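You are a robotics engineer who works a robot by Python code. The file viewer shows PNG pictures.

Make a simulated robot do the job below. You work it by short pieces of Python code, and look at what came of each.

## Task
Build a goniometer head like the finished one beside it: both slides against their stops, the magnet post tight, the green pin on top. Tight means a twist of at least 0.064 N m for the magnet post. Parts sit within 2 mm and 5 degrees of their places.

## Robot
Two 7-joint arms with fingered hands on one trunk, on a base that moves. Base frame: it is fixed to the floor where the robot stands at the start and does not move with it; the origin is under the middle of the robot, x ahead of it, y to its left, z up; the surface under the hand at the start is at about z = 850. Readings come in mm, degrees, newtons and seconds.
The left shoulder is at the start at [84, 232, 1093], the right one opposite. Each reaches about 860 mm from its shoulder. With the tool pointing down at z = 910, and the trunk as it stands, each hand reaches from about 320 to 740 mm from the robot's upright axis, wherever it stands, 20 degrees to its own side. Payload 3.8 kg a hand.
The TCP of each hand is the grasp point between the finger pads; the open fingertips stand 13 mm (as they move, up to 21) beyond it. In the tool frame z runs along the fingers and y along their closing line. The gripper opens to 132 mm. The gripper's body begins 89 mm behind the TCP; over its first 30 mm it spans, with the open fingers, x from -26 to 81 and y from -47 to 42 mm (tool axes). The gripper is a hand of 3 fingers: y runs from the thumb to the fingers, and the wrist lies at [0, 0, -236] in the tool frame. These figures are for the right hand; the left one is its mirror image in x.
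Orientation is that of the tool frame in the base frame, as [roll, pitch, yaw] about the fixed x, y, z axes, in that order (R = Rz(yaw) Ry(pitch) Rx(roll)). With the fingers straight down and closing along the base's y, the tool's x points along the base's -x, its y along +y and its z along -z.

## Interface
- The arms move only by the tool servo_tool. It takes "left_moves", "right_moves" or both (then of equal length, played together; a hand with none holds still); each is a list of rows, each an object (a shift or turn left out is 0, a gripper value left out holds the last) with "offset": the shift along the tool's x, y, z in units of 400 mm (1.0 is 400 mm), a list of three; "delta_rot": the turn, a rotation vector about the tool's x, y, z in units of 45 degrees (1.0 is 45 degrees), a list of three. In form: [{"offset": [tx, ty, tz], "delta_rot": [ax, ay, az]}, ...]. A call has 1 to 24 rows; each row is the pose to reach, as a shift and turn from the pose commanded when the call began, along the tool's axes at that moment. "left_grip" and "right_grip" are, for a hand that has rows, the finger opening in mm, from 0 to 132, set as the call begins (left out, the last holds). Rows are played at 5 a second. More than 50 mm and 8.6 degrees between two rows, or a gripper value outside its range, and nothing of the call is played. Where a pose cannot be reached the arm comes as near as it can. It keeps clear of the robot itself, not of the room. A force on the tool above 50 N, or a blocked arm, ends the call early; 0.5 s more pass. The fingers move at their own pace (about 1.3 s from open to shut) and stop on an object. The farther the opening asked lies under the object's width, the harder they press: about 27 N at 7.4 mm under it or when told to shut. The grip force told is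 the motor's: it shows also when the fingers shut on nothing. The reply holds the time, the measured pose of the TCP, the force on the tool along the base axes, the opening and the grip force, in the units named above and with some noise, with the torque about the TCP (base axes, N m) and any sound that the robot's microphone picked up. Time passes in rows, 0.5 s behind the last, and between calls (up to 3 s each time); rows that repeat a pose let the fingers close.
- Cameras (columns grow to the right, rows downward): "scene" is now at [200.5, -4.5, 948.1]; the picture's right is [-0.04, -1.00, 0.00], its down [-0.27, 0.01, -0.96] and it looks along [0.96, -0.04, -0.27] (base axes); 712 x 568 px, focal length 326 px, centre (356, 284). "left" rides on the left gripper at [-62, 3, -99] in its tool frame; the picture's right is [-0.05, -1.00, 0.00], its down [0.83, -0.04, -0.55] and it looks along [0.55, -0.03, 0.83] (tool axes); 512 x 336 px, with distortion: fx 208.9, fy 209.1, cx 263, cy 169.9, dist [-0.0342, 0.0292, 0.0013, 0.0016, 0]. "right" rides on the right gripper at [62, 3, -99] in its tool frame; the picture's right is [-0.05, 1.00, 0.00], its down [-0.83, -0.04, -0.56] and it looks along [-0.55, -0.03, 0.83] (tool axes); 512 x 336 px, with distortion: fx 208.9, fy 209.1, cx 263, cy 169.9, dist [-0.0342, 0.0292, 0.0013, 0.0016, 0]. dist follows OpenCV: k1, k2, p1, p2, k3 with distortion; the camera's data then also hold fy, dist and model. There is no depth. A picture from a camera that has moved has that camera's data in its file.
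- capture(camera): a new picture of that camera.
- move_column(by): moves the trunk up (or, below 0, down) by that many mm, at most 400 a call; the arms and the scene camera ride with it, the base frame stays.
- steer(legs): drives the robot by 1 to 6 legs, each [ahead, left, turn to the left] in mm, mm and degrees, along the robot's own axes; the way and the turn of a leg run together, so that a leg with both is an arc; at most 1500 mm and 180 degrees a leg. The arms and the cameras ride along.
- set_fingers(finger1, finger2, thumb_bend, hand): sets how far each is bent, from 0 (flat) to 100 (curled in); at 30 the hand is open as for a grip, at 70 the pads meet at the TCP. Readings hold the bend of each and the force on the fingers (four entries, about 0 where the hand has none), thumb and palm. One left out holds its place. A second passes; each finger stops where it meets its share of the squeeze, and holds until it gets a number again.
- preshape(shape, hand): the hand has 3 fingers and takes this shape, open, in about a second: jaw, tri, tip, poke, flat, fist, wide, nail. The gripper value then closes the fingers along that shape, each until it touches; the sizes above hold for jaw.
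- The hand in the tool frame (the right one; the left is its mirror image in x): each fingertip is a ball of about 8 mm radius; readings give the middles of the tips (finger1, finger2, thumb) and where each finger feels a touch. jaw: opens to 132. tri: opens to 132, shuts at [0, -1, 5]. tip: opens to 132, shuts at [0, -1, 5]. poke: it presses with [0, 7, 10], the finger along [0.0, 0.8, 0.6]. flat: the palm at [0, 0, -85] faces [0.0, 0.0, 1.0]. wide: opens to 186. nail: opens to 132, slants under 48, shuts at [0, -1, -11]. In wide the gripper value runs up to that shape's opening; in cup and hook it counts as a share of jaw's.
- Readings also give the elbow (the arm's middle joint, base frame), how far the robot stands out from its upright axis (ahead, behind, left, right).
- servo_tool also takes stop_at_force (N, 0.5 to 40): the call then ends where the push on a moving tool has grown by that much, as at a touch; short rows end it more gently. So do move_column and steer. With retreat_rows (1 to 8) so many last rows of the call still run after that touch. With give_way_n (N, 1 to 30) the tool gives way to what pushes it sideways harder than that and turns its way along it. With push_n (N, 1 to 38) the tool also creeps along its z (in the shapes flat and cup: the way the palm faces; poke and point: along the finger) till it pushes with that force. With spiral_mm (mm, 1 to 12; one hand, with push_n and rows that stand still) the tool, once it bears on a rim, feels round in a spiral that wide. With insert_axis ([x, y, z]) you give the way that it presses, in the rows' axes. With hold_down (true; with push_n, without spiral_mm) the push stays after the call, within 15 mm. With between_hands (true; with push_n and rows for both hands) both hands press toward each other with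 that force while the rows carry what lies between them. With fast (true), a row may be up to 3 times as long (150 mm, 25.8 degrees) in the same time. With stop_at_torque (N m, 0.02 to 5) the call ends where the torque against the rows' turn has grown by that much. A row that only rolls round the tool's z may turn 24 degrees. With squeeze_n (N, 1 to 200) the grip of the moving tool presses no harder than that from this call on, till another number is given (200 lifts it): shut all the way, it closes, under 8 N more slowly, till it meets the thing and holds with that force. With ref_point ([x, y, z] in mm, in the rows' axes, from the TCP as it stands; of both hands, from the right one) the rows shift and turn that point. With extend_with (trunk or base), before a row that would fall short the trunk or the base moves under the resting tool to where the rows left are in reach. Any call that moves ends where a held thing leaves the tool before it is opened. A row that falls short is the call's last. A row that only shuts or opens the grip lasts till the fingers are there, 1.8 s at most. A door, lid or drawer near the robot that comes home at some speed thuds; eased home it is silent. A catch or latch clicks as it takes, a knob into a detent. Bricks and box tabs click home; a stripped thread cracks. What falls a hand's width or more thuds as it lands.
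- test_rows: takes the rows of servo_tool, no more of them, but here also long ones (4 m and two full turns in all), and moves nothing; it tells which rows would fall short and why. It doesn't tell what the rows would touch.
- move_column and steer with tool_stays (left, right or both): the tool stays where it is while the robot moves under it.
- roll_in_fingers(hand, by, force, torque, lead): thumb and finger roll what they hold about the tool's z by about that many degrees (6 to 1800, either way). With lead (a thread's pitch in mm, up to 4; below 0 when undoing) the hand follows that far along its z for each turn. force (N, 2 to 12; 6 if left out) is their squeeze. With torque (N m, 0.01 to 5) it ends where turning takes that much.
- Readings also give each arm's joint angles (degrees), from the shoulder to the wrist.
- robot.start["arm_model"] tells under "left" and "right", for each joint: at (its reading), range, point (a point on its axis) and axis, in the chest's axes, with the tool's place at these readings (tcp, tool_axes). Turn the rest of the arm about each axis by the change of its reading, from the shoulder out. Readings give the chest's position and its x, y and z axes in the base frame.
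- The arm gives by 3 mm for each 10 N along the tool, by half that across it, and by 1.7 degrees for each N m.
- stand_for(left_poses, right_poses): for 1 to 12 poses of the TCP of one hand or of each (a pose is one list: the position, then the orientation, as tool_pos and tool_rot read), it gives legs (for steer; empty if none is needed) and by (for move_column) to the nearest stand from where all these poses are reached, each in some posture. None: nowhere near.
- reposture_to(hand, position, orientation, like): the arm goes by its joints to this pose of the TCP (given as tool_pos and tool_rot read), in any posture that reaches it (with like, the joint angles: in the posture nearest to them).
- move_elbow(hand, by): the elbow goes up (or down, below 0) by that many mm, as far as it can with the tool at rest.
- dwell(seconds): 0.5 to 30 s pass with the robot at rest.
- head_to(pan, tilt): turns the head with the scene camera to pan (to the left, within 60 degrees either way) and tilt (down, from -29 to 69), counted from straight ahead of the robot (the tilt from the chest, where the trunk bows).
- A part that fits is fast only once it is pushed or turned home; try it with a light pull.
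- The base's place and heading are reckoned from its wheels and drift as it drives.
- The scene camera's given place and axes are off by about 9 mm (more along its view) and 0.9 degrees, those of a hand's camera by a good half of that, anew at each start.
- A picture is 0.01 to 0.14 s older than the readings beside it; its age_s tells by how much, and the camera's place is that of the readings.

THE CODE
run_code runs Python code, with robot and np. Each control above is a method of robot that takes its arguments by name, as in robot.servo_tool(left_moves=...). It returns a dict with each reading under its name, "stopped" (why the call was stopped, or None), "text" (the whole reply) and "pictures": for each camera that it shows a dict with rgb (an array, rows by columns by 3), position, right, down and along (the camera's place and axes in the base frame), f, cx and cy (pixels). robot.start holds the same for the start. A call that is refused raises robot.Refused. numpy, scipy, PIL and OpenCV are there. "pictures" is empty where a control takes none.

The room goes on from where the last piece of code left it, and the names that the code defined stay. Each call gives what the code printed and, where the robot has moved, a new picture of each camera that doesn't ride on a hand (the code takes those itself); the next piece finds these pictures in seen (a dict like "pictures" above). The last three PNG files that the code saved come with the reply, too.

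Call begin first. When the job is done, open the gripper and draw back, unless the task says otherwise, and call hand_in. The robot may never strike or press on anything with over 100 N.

Request:
begin()

```text
The code runs in /workdir/runs/start0.
time: 0.0
left_tool_pos: [450.6, 230.2, 1170.1]
left_tool_rot: [-179.9, -0.1, -180.0]
left_wrist_force: [0.3, -0.4, -0.6]
left_torque: [0.0, -0.03, 0.03]
left_opening: 131.9
left_finger_force: 0.1
left_shape: jaw
left_bend: [30.0, 30.0, 30.0]
left_finger forces: [0.0, 0.1, 0.0, 0.1, 0.1, 0.0]
left_fingertips: [[-12.1, 74.0, 5.2], [11.6, 73.9, 4.8], [-0.3, -74.8, 4.2]]
left_joint angles: [150.3, 75.3, -81.3, 89.3, -57.1, 115.2, -36.4]
left_elbow: [273.6, 428.4, 1265.9]
right_tool_pos: [494.1, -110.9, 1127.5]
right_tool_rot: [-180.0, 0.0, 179.9]
right_wrist_force: [-0.1, -0.3, 0.8]
right_torque: [-0.02, 0.0, -0.02]
right_opening: 132.1
right_finger_force: 0.1
right_shape: jaw
right_bend: [30.0, 30.0, 30.0]
right_finger forces: [0.0, 0.0, 0.0, 0.0, 0.1, 0.1]
right_fingertips: [[12.2, 73.4, 5.4], [-11.9, 74.0, 5.3], [0.3, -74.7, 4.7]]
right_joint angles: [154.8, 57.5, -96.2, 82.2, -52.8, 99.9, 146.3]
right_elbow: [316.5, -340.2, 1296.6]
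trunk travel left (down, up): [-375.0, 107.0]
robot x, y, heading: [3.4, 0.6, -0.1]
stands out: [545.0, 280.0, 496.0, 412.0]
chest position: [40.9, 0.2, 1074.5]
chest axes: [[0.8929, 0.0, -0.4503], [0.0, 1.0, 0.0], [0.4503, 0.0, 0.8929]]
head pan, tilt: [-2.4, 15.4]
at 0 s; pictures: scene
```

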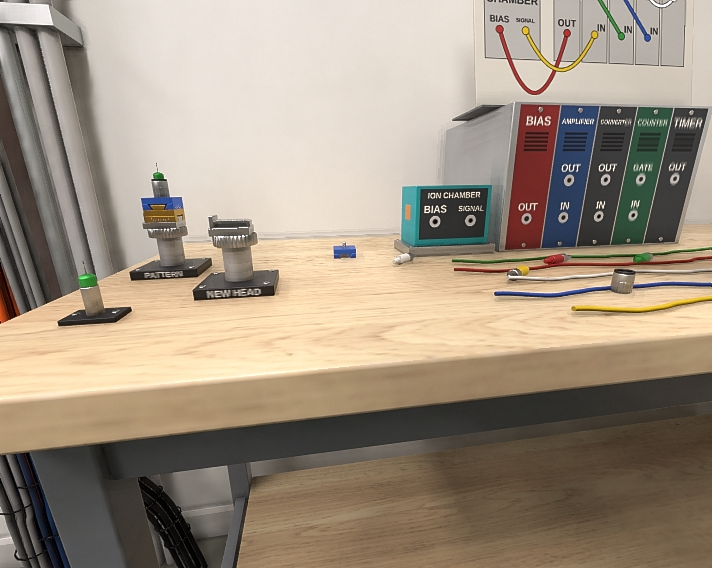

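```python
from PIL import Image
import cv2, json
print(robot.start.keys())
print(robot.start['arm_model'])
def save(p,name,scale=1,crop=None):
    im=p['rgb'] if isinstance(p,dict) else p
    im=Image.fromarray(np.asarray(im).astype(np.uint8))
    if crop: im=im.crop(crop)
    if scale!=1: im=im.resize((int(im.width*scale),int(im.height*scale)),Image.BICUBIC)
    im.save(name)
for c in ['left','right']:
    r=robot.capture(camera=c)
    print(r.keys())
    p=r['pictures'][c]
    print({k:v for k,v in p.items() if k!='rgb'})
    save(p,c+'.png',2)
p=robot.start['pictures']['scene']
print({k:v for k,v in p.items() if k!='rgb'})
save(p,'sc.png',4,(40,140,400,340))
```

```text
dict_keys(['stopped', 'text', 'time', 'left_tool_pos', 'left_tool_rot', 'left_wrist_force', 'left_torque', 'left_opening', 'left_finger_force', 'left_shape', 'left_bend', 'left_finger forces', 'left_fingertips', 'left_joint angles', 'left_elbow', 'right_tool_pos', 'right_tool_rot', 'right_wrist_force', 'right_torque', 'right_opening', 'right_finger_force', 'right_shape', 'right_bend', 'right_finger forces', 'right_fingertips', 'right_joint angles', 'right_elbow', 'trunk travel left (down, up)', 'robot x, y, heading', 'stands out', 'chest position', 'chest axes', 'head pan, tilt', 'pictures', 'arm_model'])
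{'left': {'at': [150.26, 75.27, -81.26, 89.26, -57.05, 115.16, -36.36], 'range': [[-66.0, 170.0], [-23.0, 147.0], [-147.0, 147.0], [2.0, 144.0], [-164.0, 164.0], [-115.0, 115.0], [-172.0, 172.0]], 'point': [[20.0, 173.9, 0.0], [30.1, 231.6, 36.4], [55.5, 296.9, 103.1], [123.1, 427.5, 276.8], [158.2, 378.4, 356.2], [216.4, 231.1, 482.2], [241.2, 231.1, 433.1]], 'axis': [[0.0, -0.9553, -0.2955], [-0.8682, -0.1466, 0.474], [-0.2623, -0.6752, -0.6894], [0.9221, 0.0351, -0.3853], [-0.2877, 0.7281, -0.6222], [0.7186, 0.5936, 0.3623], [-0.4508, 0.0008, 0.8927]], 'slides': [False, False, False, False, False, False, False], 'tcp': [322.9, 230.9, 271.2], 'tool_axes': [[-0.8927, -0.0008, -0.4508], [-0.0004, 1.0, -0.0011], [0.4508, -0.0008, -0.8927]]}, 'right': {'at': [154.79, 57.49, -96.16, 82.25, -52.82, 99.9, 146.26], 'range': [[-66.0, 170.0], [-23.0, 147.0], [-147.0, 147.0], [2.0, 144.0], [-164.0, 164.0], [-115.0, 115.0], [-172.0, 172.0]], 'point': [[20.0, -173.9, 0.0], [28.7, -231.4, 37.1], [60.1, -271.5, 119.4], [144.4, -338.8, 319.8], [191.6, -276.4, 381.7], [274.9, -110.7, 462.6], [299.6, -110.7, 413.5]], 'axis': [[0.0, -0.9553, 0.2955], [0.9048, -0.1259, -0.4069], [0.3249, -0.414, 0.8504], [-0.87, 0.2219, 0.4404], [0.4114, 0.819, 0.4001], [-0.7424, 0.5558, -0.3742], [0.4502, 0.0001, -0.8929]], 'slides': [False, False, False, False, False, False, False], 'tcp': [381.3, -110.7, 251.6], 'tool_axes': [[-0.8929, 0.0004, -0.4502], [0.0003, 1.0, 0.0003], [0.4502, 0.0001, -0.8929]]}}
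dict_keys(['stopped', 'text', 'taken', 'pictures'])
{'position': array([ 513.5,  233.7, 1270.8]), 'right': array([ 0.0531, -0.9986, -0.    ]), 'down': array([-0.8304, -0.0442,  0.5555]), 'along': array([-0.5547, -0.0295, -0.8315]), 'f': 208.9, 'cx': 263.0, 'cy': 169.9, 'fy': 209.1, 'dist': array([-0.0342,  0.0292,  0.0013,  0.0016,  0.    ]), 'model': 'radial', 'age_s': 0.11}
dict_keys(['stopped', 'text', 'taken', 'pictures'])
{'position': array([ 432.4, -108.3, 1226.4]), 'right': array([0.0512, 0.9987, 0.001 ]), 'down': array([ 0.8304, -0.0432,  0.5555]), 'along': array([ 0.5548, -0.0276, -0.8315]), 'f': 208.9, 'cx': 263.0, 'cy': 169.9, 'fy': 209.1, 'dist': array([-0.0342,  0.0292,  0.0013,  0.0016,  0.    ]), 'model': 'radial', 'age_s': 0.14}
{'position': array([200.5,  -4.5, 948.1]), 'right': array([-0.042 , -0.9991,  0.    ]), 'down': array([-0.2652,  0.0112, -0.9641]), 'along': array([ 0.9633, -0.0405, -0.2654]), 'f': 326.4, 'cx': 356.0, 'cy': 284.0, 'age_s': 0.123}
at 0 s; pictures: left.png, right.png, sc.png
```

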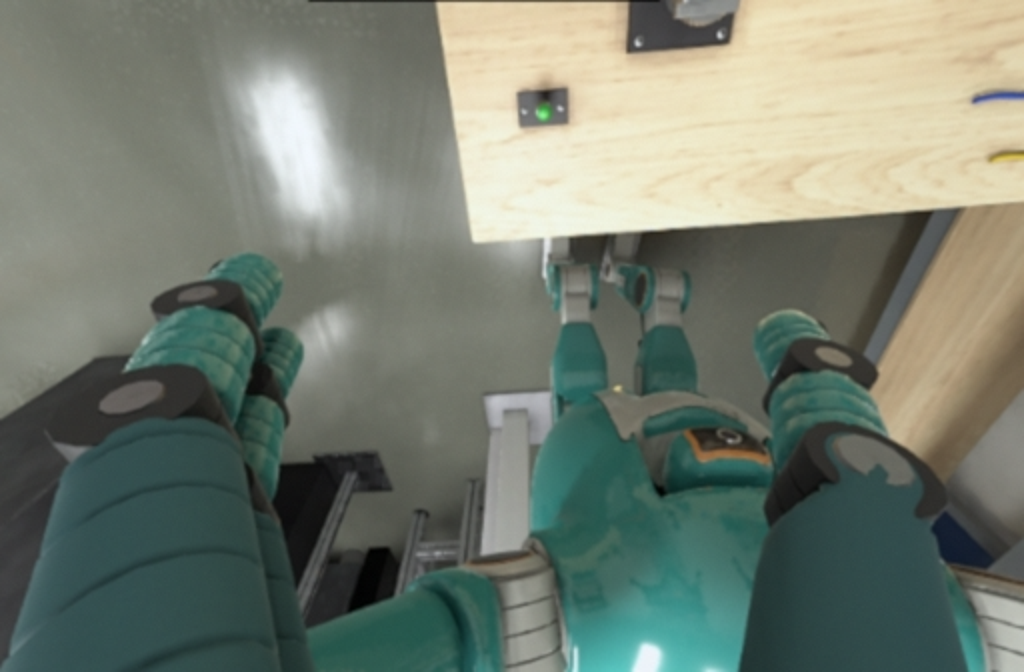

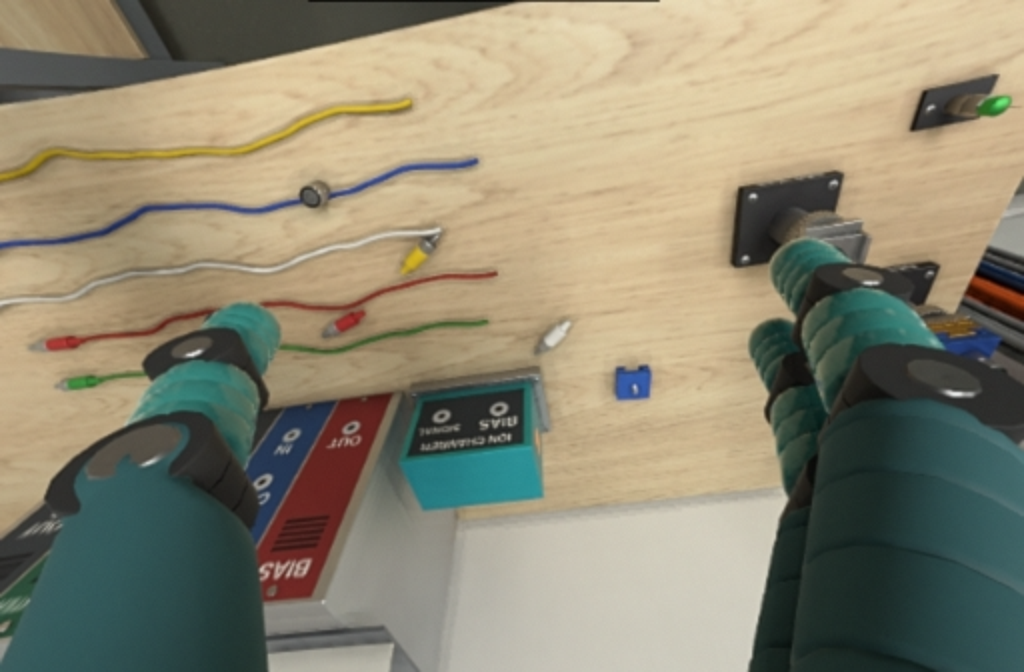

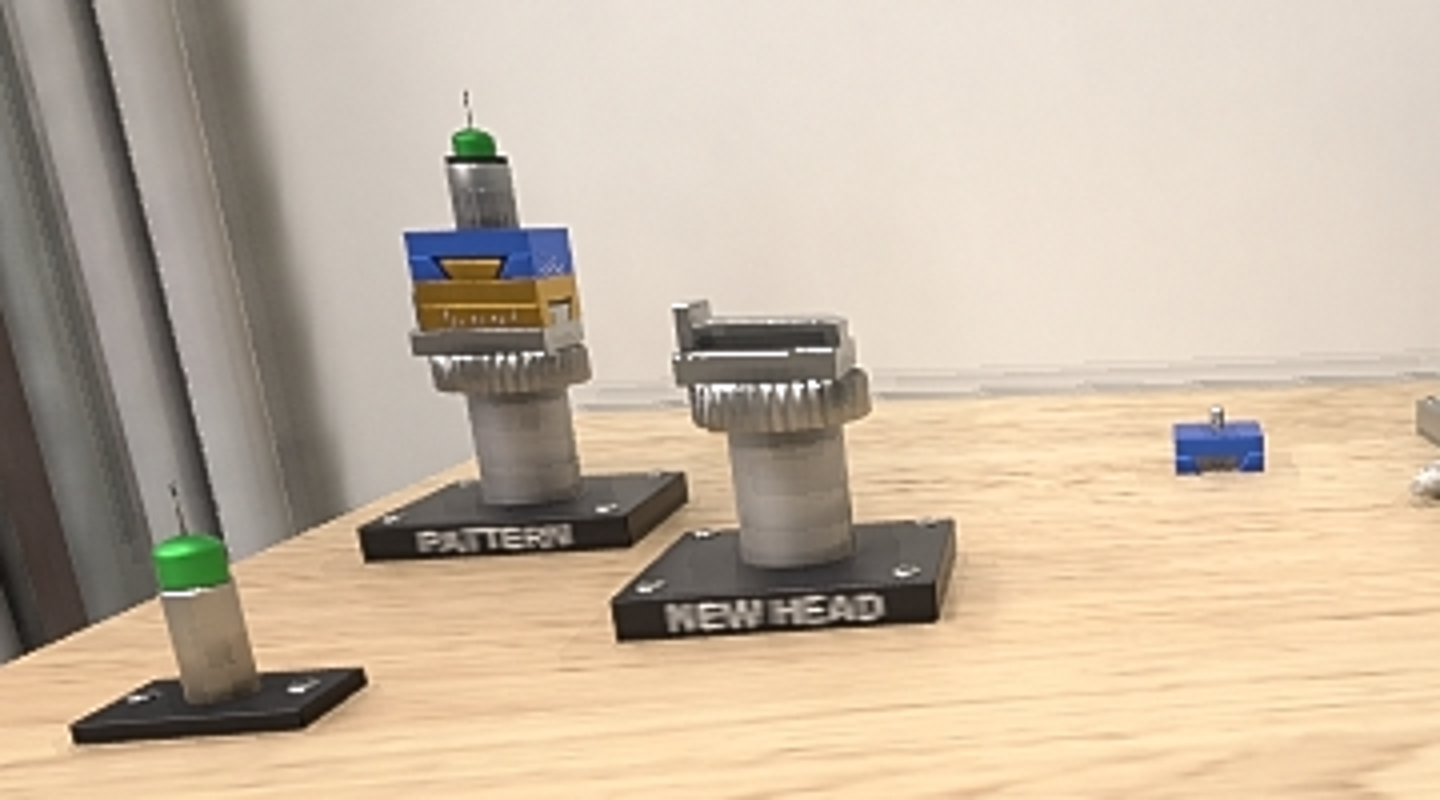

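```python
from scipy.spatial.transform import Rotation as Rot
def RPY(r): return Rot.from_euler('xyz',r,degrees=True).as_matrix()
def toRPY(R): return Rot.from_matrix(R).as_euler('xyz',degrees=True)
def ray(p,u,v):
    if 'dist' in p:
        K=np.array([[p['f'],0,p['cx']],[0,p['fy'],p['cy']],[0,0,1]])
        x,y=cv2.undistortPoints(np.array([[[u,v]]],float),K,np.array(p['dist']))[0,0]
    else:
        x=(u-p['cx'])/p['f']; y=(v-p['cy'])/p['f']
    d=p['along']+x*p['right']+y*p['down']
    return np.array(p['position']),d/np.linalg.norm(d)
def onz(p,u,v,z=850):
    o,d=ray(p,u,v); return o+d*(z-o[2])/d[2]
def proj(p,X):
    X=np.atleast_2d(X)-p['position']
    x=X@p['right']/(X@p['along']); y=X@p['down']/(X@p['along'])
    if 'dist' in p:
        k1,k2,p1,p2,k3=p['dist']; r2=x*x+y*y
        s=1+k1*r2+k2*r2**2+k3*r2**3
        x,y=x*s+2*p1*x*y+p2*(r2+2*x*x), y*s+p1*(r2+2*y*y)+2*p2*x*y
    return np.stack([p['cx']+p['f']*x,p['cy']+p.get('fy',p['f'])*y],-1)
def tri(obs):
    A=np.zeros((3,3));b=np.zeros(3)
    for p,u,v in obs:
        o,d=ray(p,u,v);M=np.eye(3)-np.outer(d,d);A+=M;b+=M@o
    X=np.linalg.solve(A,b)
    return X,[np.round(proj(p,X)[0]-[u,v],1) for p,u,v in obs]
def cap(c): return robot.capture(camera=c)['pictures'][c]
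np.set_printoptions(precision=2,suppress=True)
S0=robot.start['pictures']['scene']
R0=cap('right');L0=cap('left')
for n,(u,v) in dict(blue=(345,258),post=(622,291),new=(235,292),pat=(170,275),pin=(95,319)).items(): print(n,onz(S0,u,v))
for n,(u,v) in dict(blue=(316,191),post=(158,97),pin=(478,51)).items(): print(n,onz(R0,u,v))
r=robot.head_to(pan=-45,tilt=20); save(cap('scene'),'a.png',1.5)
r=robot.head_to(pan=40,tilt=20); save(cap('scene'),'b.png',1.5)
r=robot.head_to(pan=10,tilt=15); print(r['text'])
```

```text
blue [713.28  -8.52 850.  ]
post [ 517.14 -297.51  850.  ]
new [530.53 107.56 850.  ]
pat [609.04 212.61 850.  ]
pin [458.12 197.57 850.  ]
blue [748.81  -0.68 850.  ]
post [ 518.6  -298.93  850.  ]
pin [477.63 224.95 850.  ]
time: 4.8
left_tool_pos: [450.6, 230.2, 1170.1]
left_tool_rot: [-179.9, -0.1, -180.0]
left_wrist_force: [0.8, -0.2, -0.5]
left_torque: [0.01, 0.0, -0.01]
left_opening: 131.9
left_finger_force: 0.0
left_shape: jaw
left_bend: [30.0, 30.0, 30.0]
left_finger forces: [0.0, 0.0, 0.1, 0.0, 0.1, 0.1]
left_fingertips: [[-12.1, 74.0, 5.2], [11.6, 73.9, 4.8], [-0.3, -74.8, 4.2]]
left_joint angles: [150.3, 75.3, -81.3, 89.3, -57.1, 115.2, -36.4]
left_elbow: [273.6, 428.4, 1265.9]
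right_tool_pos: [494.1, -110.9, 1127.4]
right_tool_rot: [-180.0, 0.0, 179.9]
right_wrist_force: [-0.7, 0.2, -0.2]
right_torque: [-0.02, -0.01, 0.03]
right_opening: 132.1
right_finger_force: 0.1
right_shape: jaw
right_bend: [30.0, 30.0, 30.0]
right_finger forces: [0.0, 0.0, 0.0, 0.0, 0.1, 0.0]
right_fingertips: [[12.2, 73.4, 5.4], [-11.9, 74.0, 5.3], [0.3, -74.7, 4.7]]
right_joint angles: [154.8, 57.5, -96.2, 82.3, -52.8, 99.9, 146.3]
right_elbow: [316.5, -340.2, 1296.6]
trunk travel left (down, up): [-375.0, 107.0]
robot x, y, heading: [3.4, 0.6, -0.1]
stands out: [545.0, 280.0, 496.0, 412.0]
chest position: [40.9, 0.2, 1074.5]
chest axes: [[0.8929, 0.0, -0.4503], [0.0, 1.0, 0.0], [0.4503, 0.0, 0.8929]]
head pan, tilt: [10.1, 15.0]
at 5 s; pictures: scene, a.png, b.png
```

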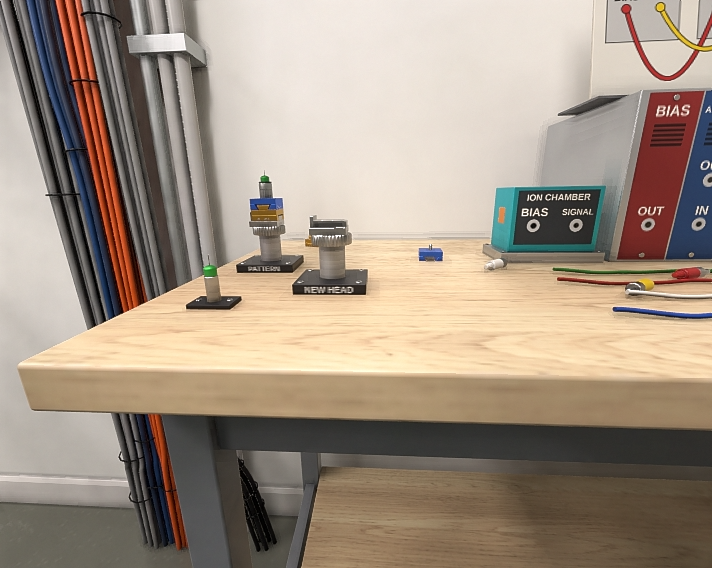

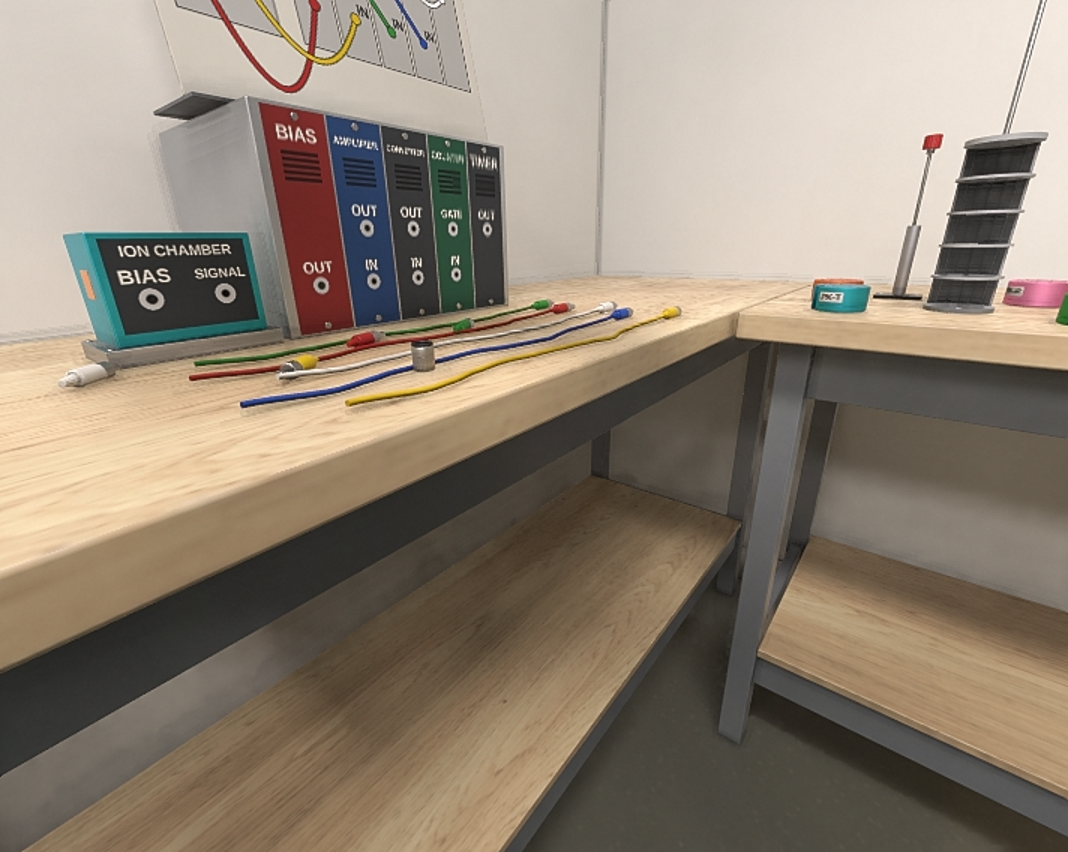

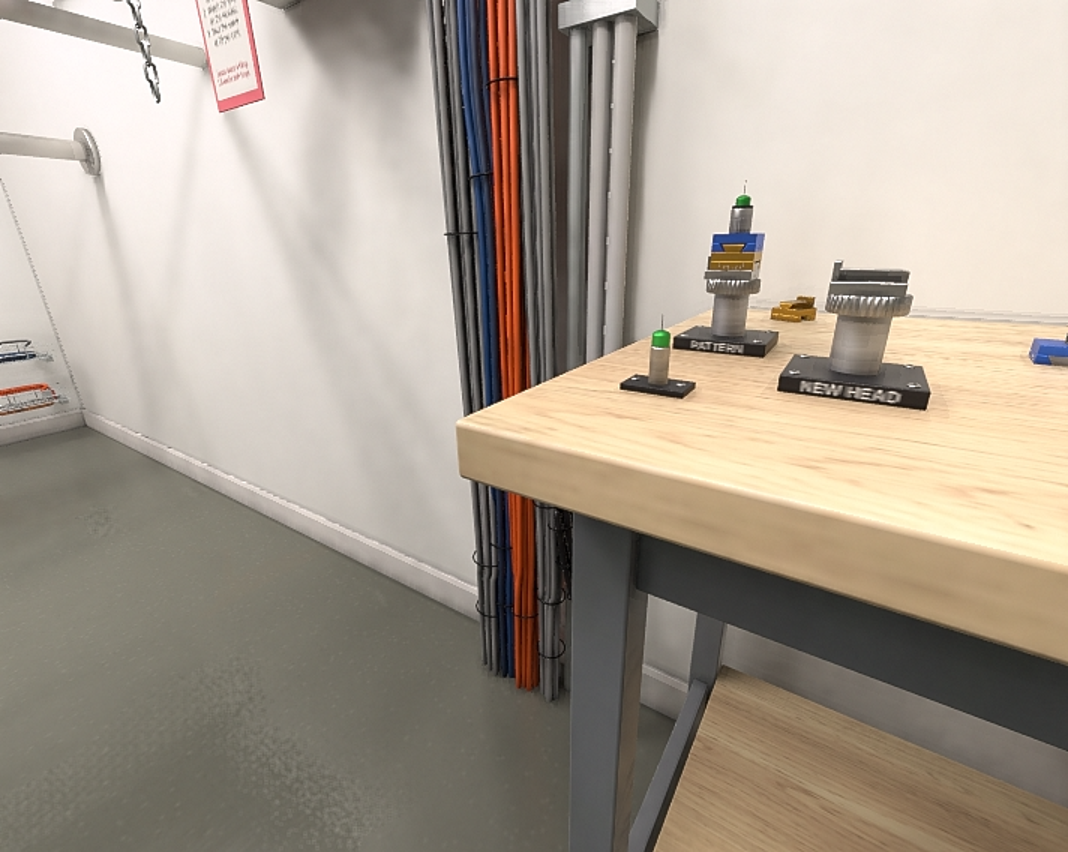

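```python
st=r
def upd(r):
    global st
    if 'left_tool_pos' in r: st=r
    return r
def pose(h): return np.array(st[h+'_tool_pos'],float),RPY(st[h+'_tool_rot'])
def mkrows(h,pos,R=None,step=40,astep=7.5,n=None,start=None):
    p0,R0_=pose(h) if start is None else start
    if pos is None: pos=p0
    if R is None: R=R0_
    d=R0_.T@(np.array(pos,float)-p0); rv=Rot.from_matrix(R0_.T@R).as_rotvec(degrees=True)
    if n is None: n=int(max(1,np.ceil(np.linalg.norm(d)/step),np.ceil(np.linalg.norm(rv)/astep)))
    return [dict(offset=list(d*(i+1)/n/400),delta_rot=list(rv*(i+1)/n/45)) for i in range(n)]
def brief(h,r=None):
    r=r or st
    print(h,'pos',r[h+'_tool_pos'],'rot',r[h+'_tool_rot'],'F',r[h+'_wrist_force'],'T',r[h+'_torque'],'open',r[h+'_opening'],'gf',r[h+'_finger_force'],'stop',r['stopped'], 't',r['time'])
def goto(h,pos=None,R=None,step=40,astep=7.5,grip=None,hold=0,quiet=False,**kw):
    p0,R0_=pose(h)
    if pos is None: pos=p0
    if R is None: R=R0_
    while True:
        rows=mkrows(h,pos,R,step,astep)
        last=len(rows)+hold<=24
        rows=rows[:24] if not last else rows+[rows[-1]]*hold
        a={h+'_moves':rows}
        if grip is not None: a[h+'_grip']=grip
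        r=upd(robot.servo_tool(**a,**kw))
        if last or r['stopped']: break
    if not quiet: brief(h)
    return r
def test(h,pos,R=None):
    r=robot.test_rows(**{h+'_moves':mkrows(h,pos,R,n=12)})
    print(r['text']); return r
def Rz(a): return Rot.from_euler('z',a,degrees=True).as_matrix()
def Ry(a): return Rot.from_euler('y',a,degrees=True).as_matrix()
def Rx(a): return Rot.from_euler('x',a,degrees=True).as_matrix()
DR=np.diag([-1.,1,-1]); DL=np.diag([1.,-1,-1])
for sgn in (1,-1):
    rows=[dict(delta_rot=[0,0,sgn*15*(i+1)/45]) for i in range(12)]
    print(robot.test_rows(left_moves=rows)['text'])
```

```text
left hand would fall short: row 10, 11, 12 (row 10: joint 6, 7 at its end (1 is at the shoulder); short by 1.0 mm and 14.0 degrees; another posture of the arm reaches the last pose; with extend_with the robot looks for a place from which the rows are in reach)
left fingertips at the last pose, as now bent (base frame): [[440.0, 157.0, 1166.0], [464.0, 157.0, 1166.0], [451.0, 306.0, 1167.0]]
every row is in reach
left fingertips at the last pose, as now bent (base frame): [[440.0, 157.0, 1166.0], [464.0, 157.0, 1166.0], [451.0, 306.0, 1167.0]]
at 5 s; pictures: scene
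```

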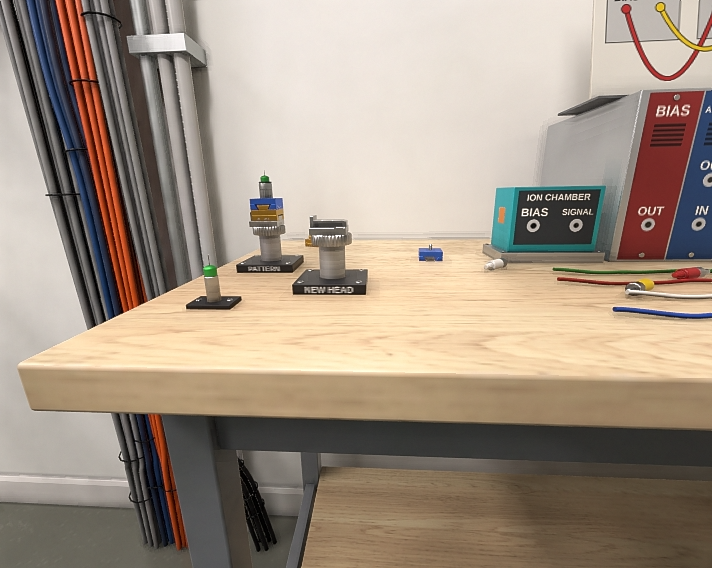

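```python
rows=[dict(delta_rot=[0,0,-15*(i+1)/45]) for i in range(12)]
upd(robot.servo_tool(left_moves=rows)); brief('left')
goto('left',[580,170,1110],DL,hold=2)
print(st['left_joint angles'],st['left_elbow'])
L1=cap('left'); save(L1,'a.png',2.5)
```

```text
left pos [450.1, 230.6, 1169.9] rot [-180.0, 0.0, 0.1] F [-1.5, 0.0, 0.2] T [-0.03, 0.03, -0.01] open 131.9 gf 0.0 stop None t 7.6
left pos [581.6, 170.4, 1110.5] rot [-179.9, 0.0, -0.3] F [0.3, 0.2, 0.0] T [0.0, -0.04, 0.03] open 131.9 gf 0.1 stop None t 8.9
[148.8, 54.0, -100.5, 61.7, -57.9, 102.0, 127.1] [338.3, 327.6, 1271.9]
at 9 s; pictures: scene, a.png
```

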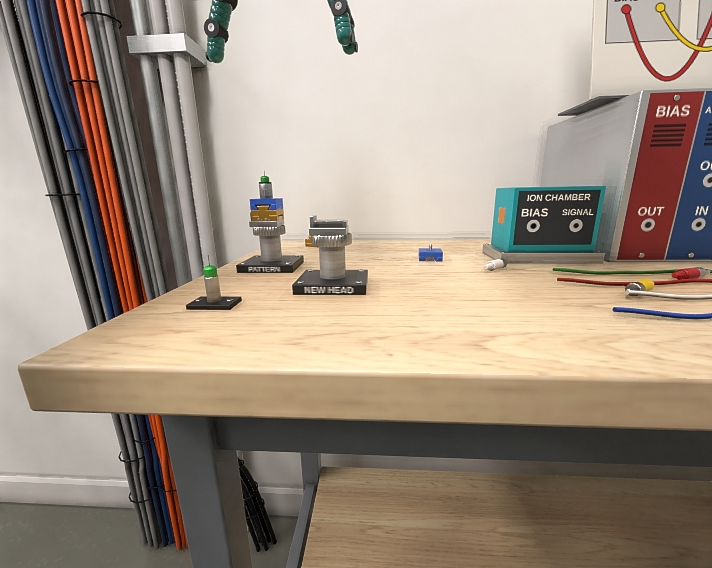

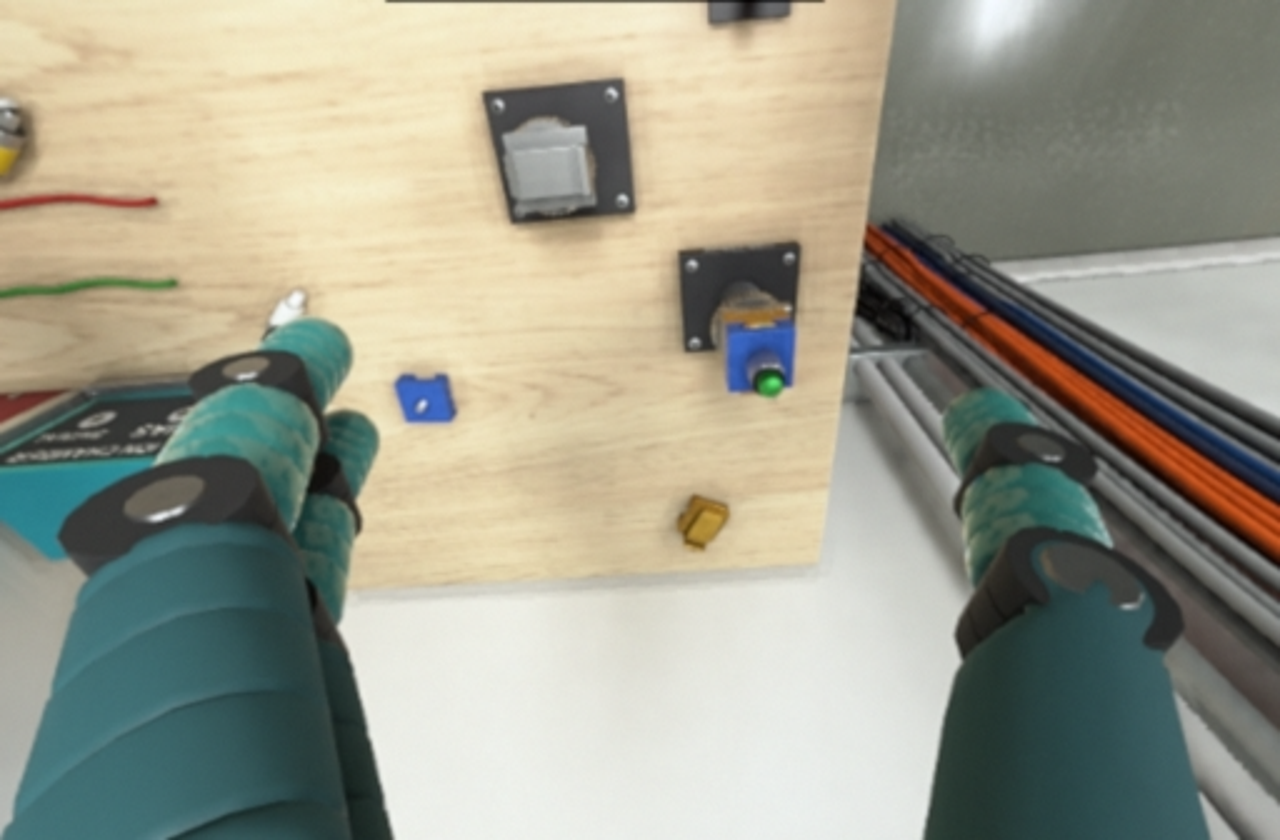

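```python
for n,(u,v,z) in dict(blue=(425,398,858),gold=(704,522,858),n1=(484,93,860),n2=(623,79,860),n3=(634,211,860),n4=(511,222,860),p1=(680,252,860),p2=(800,243,860),p4=(685,350,860),corner=(822,563,850),back=(350,590,850)).items(): print(n,onz(L1,u/2.5,v/2.5,z))
S1=seen['scene']
print(S1['position'])
print('pat top green',tri([(L1,768/2.5,383/2.5),(S1,264.5,179)]))
print('blue stud',tri([(L1,420/2.5,408/2.5),(S1,430.5,245)]))
goto('left',[545,125,1010],DL,hold=2)
L2=cap('left'); save(L2,'a.png',2.5)
S2=cap('scene'); save(S2,'b.png',6,(170,160,390,320))
```

```text
blue [736.11  -3.64 858.  ]
gold [858.38 229.2  858.  ]
n1 [528.67  70.53 860.  ]
n2 [518.37 149.79 860.  ]
n3 [588.82 157.86 860.  ]
n4 [599.08  78.8  860.  ]
p1 [613.21 188.97 860.  ]
p2 [603.35 267.25 860.  ]
p4 [684.23 197.85 860.  ]
corner [917.08 355.21 850.  ]
back [ 984.31 -135.54  850.  ]
[198.6  18.7 949.2]
pat top green (array([647.97, 231.05, 973.26]), [array([-1.6,  0.5]), array([-1.6, -0. ])])
blue stud (array([737.13,  -5.29, 872.63]), [array([-1.6,  0.3]), array([-1.7,  0.8])])
left pos [546.3, 123.4, 1013.3] rot [179.8, -0.1, 0.2] F [0.4, -0.6, -0.8] T [0.01, -0.01, 0.02] open 131.9 gf 0.0 stop None t 10.0
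at 10 s; pictures: scene, a.png, b.png
```

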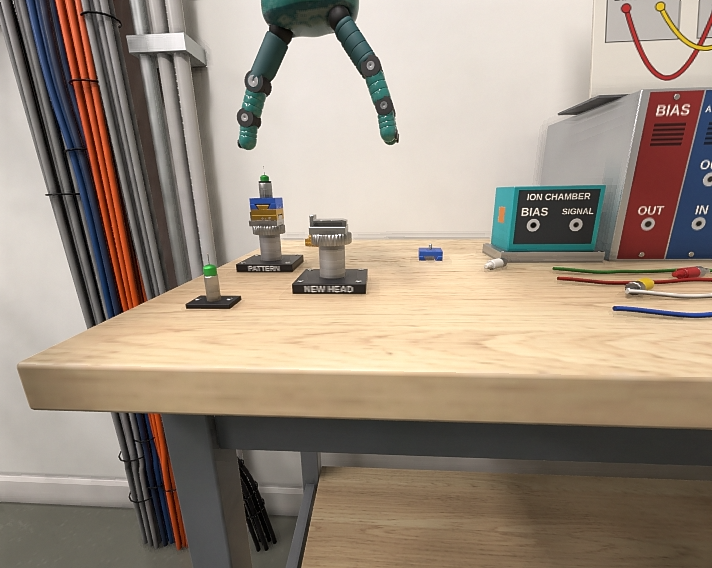

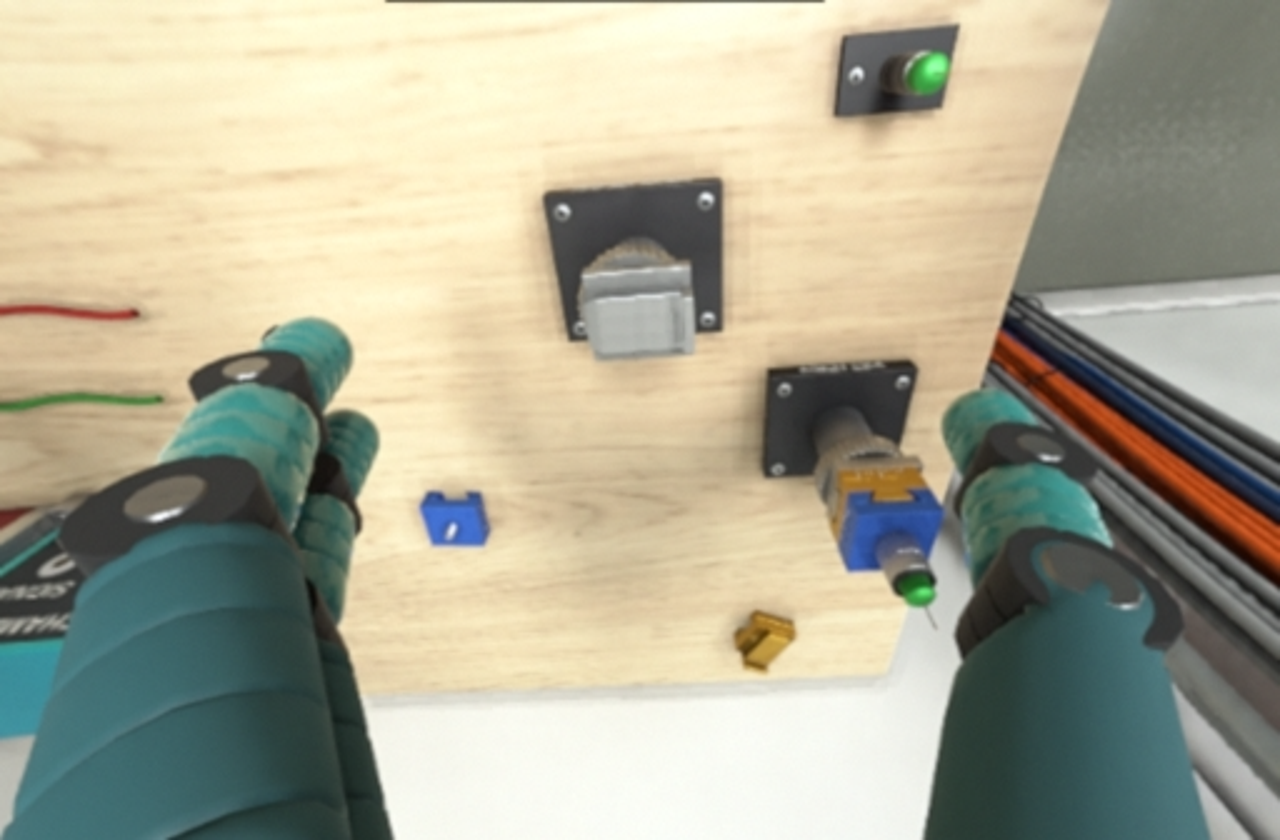

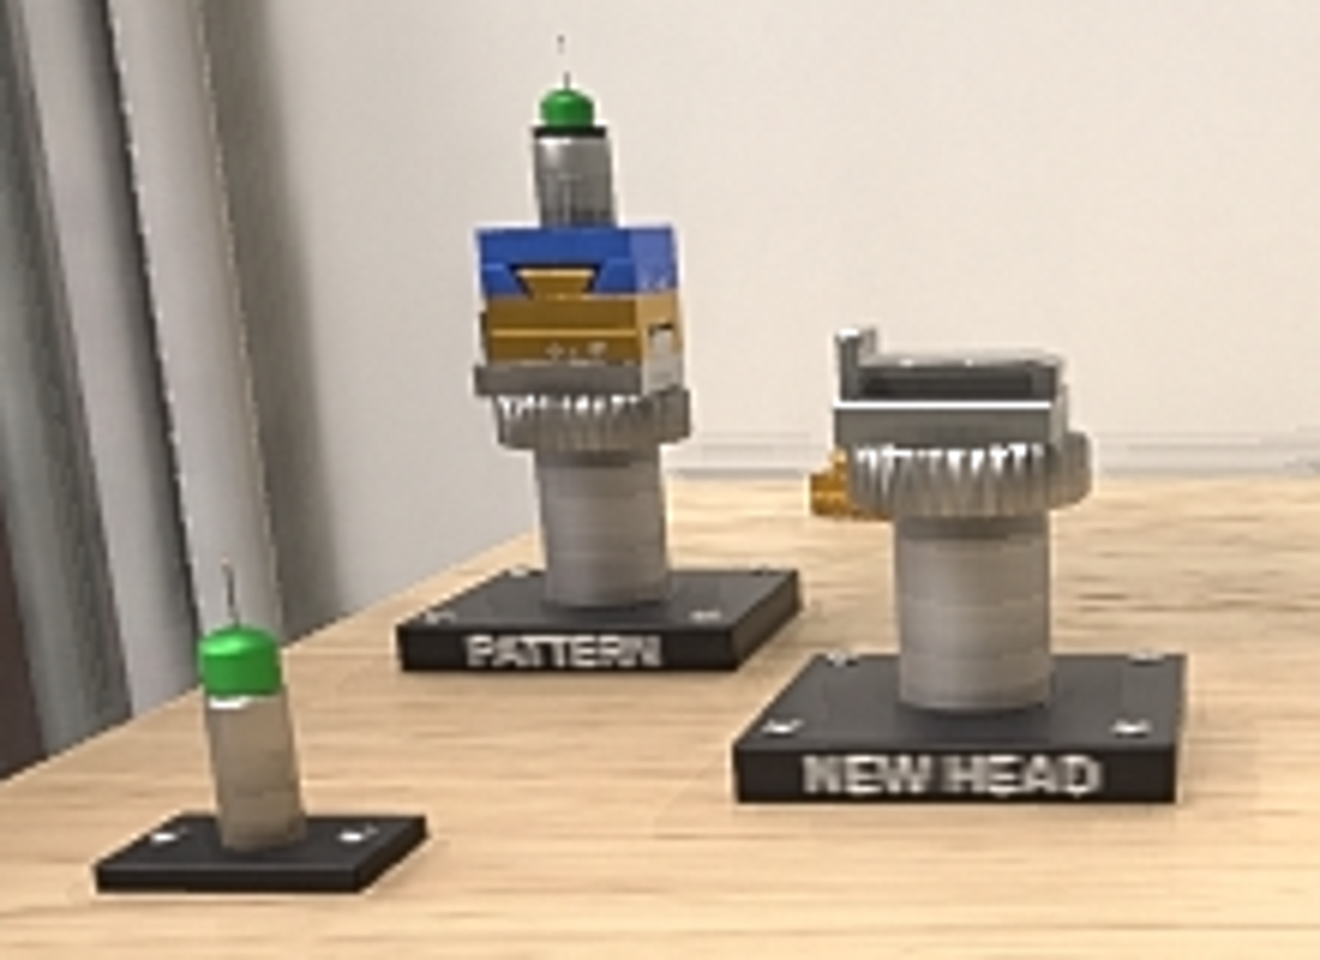

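```python
upd(robot.dwell(seconds=1)); brief('left')
PICS={'L1':L1,'L2':L2}
def snap(c,name,scale=2.5,fn=None):
    p=cap(c); p['tool']=pose(c) if c!='scene' else None; p['cam']=c; PICS[name]=p
    if fn: save(p,fn,scale)
    return p
snap('left','L3')
goto('left',[545,110,1030],DL,hold=3)
goto('left',[555,100,1030],Rz(-45)@DL,hold=4); snap('left','L4',fn='a.png')
goto('left',[560,120,1030],Rz(-90)@DL,hold=4); snap('left','L5',fn='b.png')
goto('left',[580,120,1030],Rz(-135)@DL,hold=4); snap('left','L6',fn='c.png')
print(st['left_joint angles'],st['chest position'])
```

```text
left pos [546.5, 123.7, 1013.8] rot [179.7, 0.0, 0.2] F [-0.1, 0.1, 0.1] T [-0.01, -0.02, 0.0] open 131.9 gf 0.1 stop None t 11.0
left pos [544.1, 110.5, 1030.3] rot [-179.8, 0.0, 0.3] F [0.3, -0.9, 0.1] T [0.02, -0.01, 0.02] open 131.9 gf 0.0 stop None t 12.0
left pos [554.4, 100.9, 1027.3] rot [179.9, 0.1, -45.2] F [0.3, 0.1, 0.7] T [-0.02, -0.01, -0.01] open 131.9 gf 0.1 stop None t 14.2
left pos [559.6, 118.2, 1030.5] rot [180.0, -0.1, -90.0] F [-0.6, 0.0, -0.2] T [0.03, 0.04, -0.02] open 131.9 gf 0.1 stop None t 16.3
left pos [580.9, 122.2, 1028.8] rot [-179.9, -0.1, -135.2] F [-0.5, -1.1, 0.5] T [0.02, 0.01, 0.01] open 131.9 gf 0.1 stop None t 18.6
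[134.5, 52.4, -84.8, 72.4, -69.0, 98.0, 4.8] [40.7, -1.9, 1076.2]
at 19 s; pictures: scene, a.png, b.png, c.png
```

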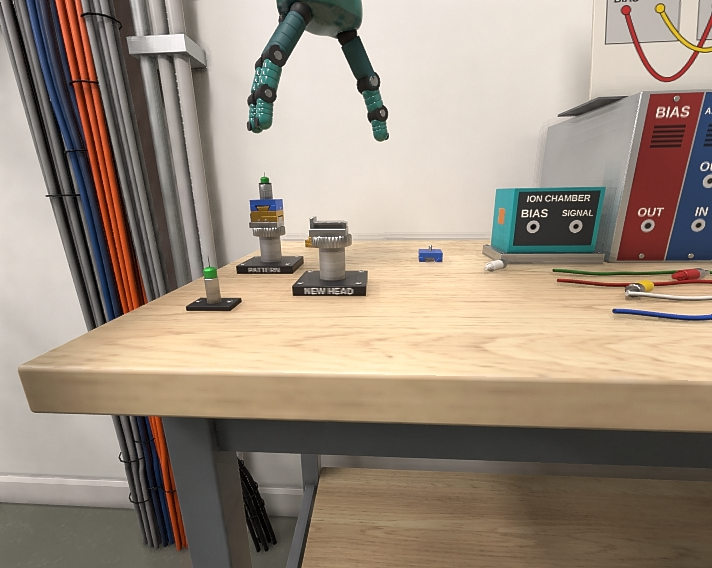

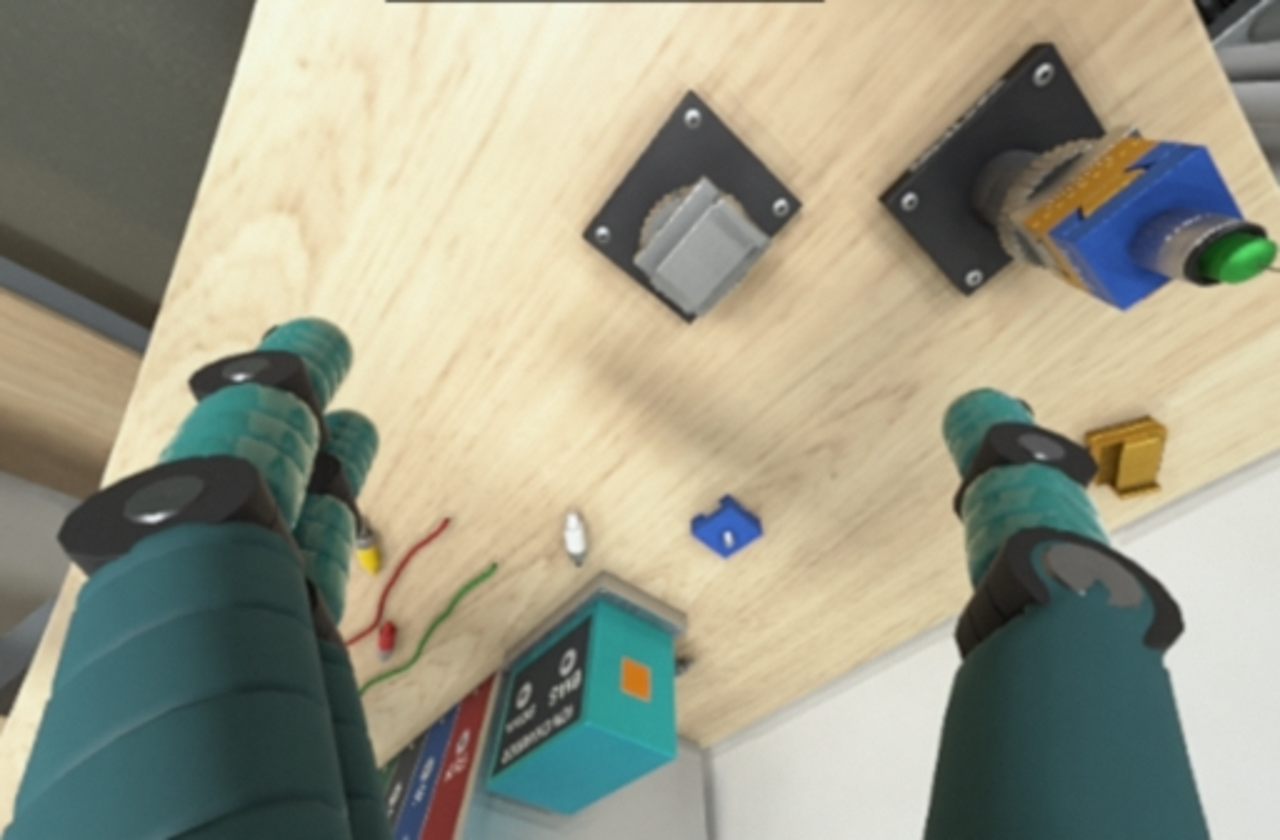

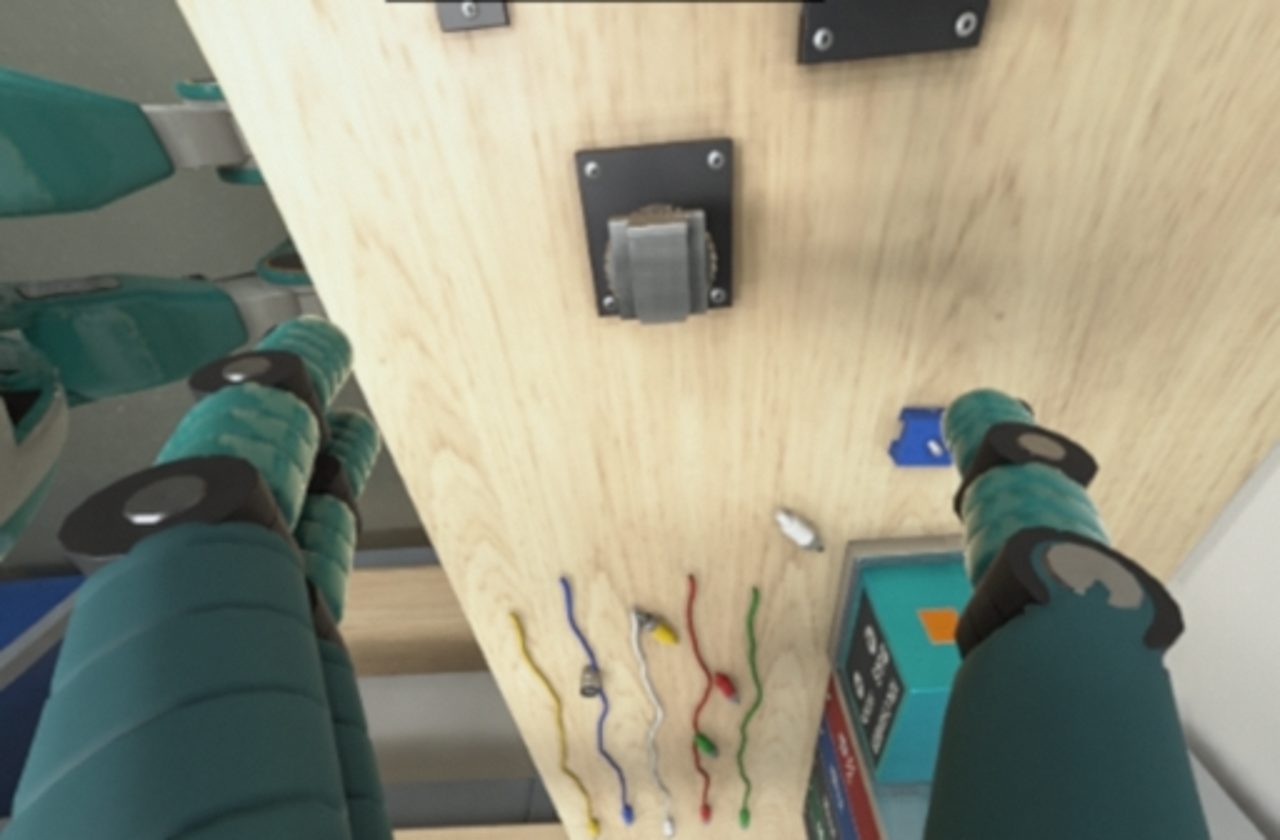

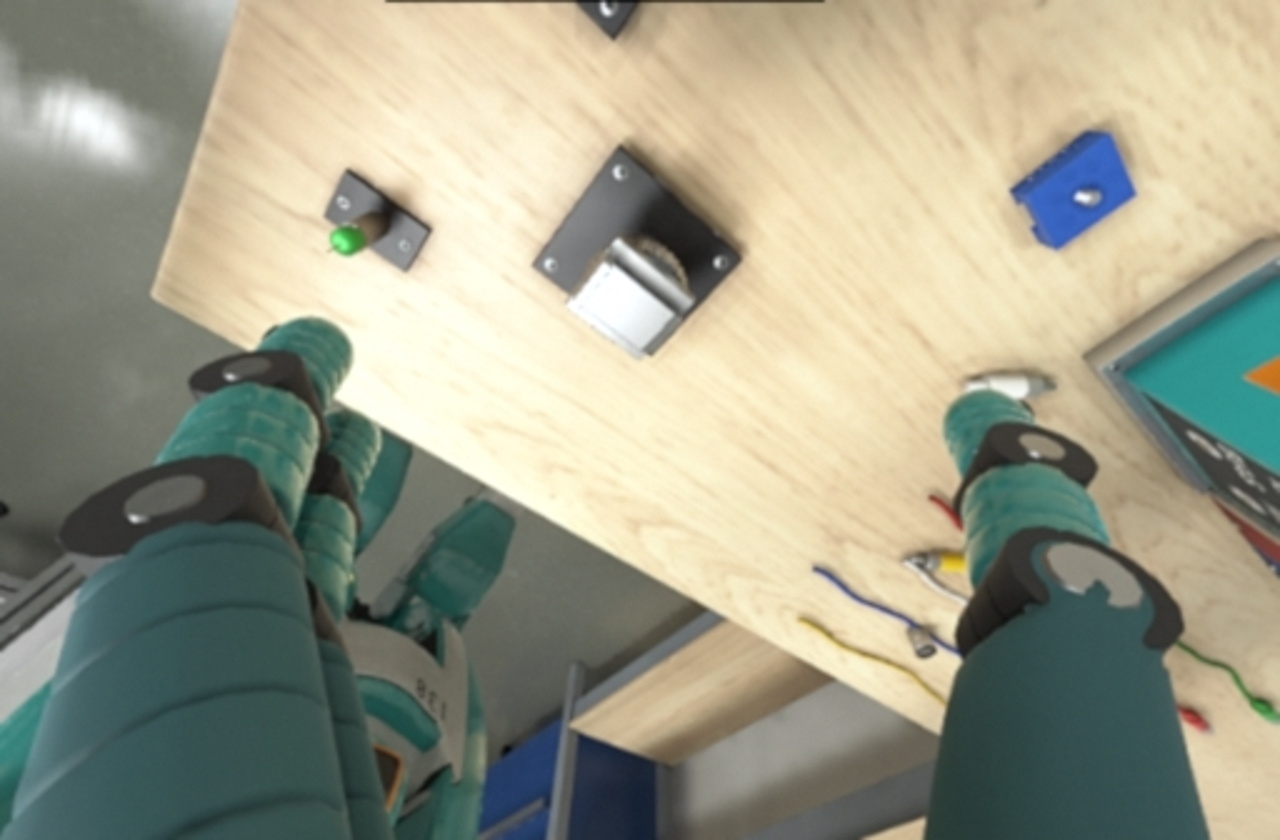

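```python
L5=PICS['L5'];L6=PICS['L6'];L4=PICS['L4']
print('corner',onz(L6,152/2.5,295/2.5),onz(L6,700/2.5,600/2.5),onz(L5,565/2.5,835/2.5),onz(L5,178/2.5,2/2.5))
print('gold',tri([(L4,1127/2.5,458/2.5),(L2,765/2.5,640/2.5),(L1,704/2.5,522/2.5)]))
for yaw in (0,-30,-120,60):
    r=robot.stand_for(left_poses=[[858,229,862,180,0,yaw],[858,229,1030,180,0,yaw],[559,114,935,180,0,-83],[559,114,1030,180,0,-83]])
    print(yaw,r['text'])
print(st['stands out'])
```

```text
corner [348.39 283.47 850.  ] [ 405.77 -123.56  850.  ] [ 472.3  -690.97  850.  ] [355.65 195.49 850.  ]
gold (array([857.82, 228.08, 859.78]), [array([-0.5, -0.9]), array([0.3, 0.4]), array([-0.4,  0.3])])
0 legs: [[150.0, 0.0, 0.0], [0.0, 0.0, -30.0]]
by: 0.0
-30 legs: [[150.0, 0.0, 0.0], [0.0, 0.0, -30.0]]
by: 0.0
-120 legs: [[150.0, 0.0, 0.0], [0.0, 0.0, -30.0]]
by: 0.0
60 legs: [[150.0, 0.0, 0.0], [0.0, 0.0, -30.0]]
by: 0.0
[647.0, 280.0, 400.0, 413.0]
at 19 s; pictures: scene
```

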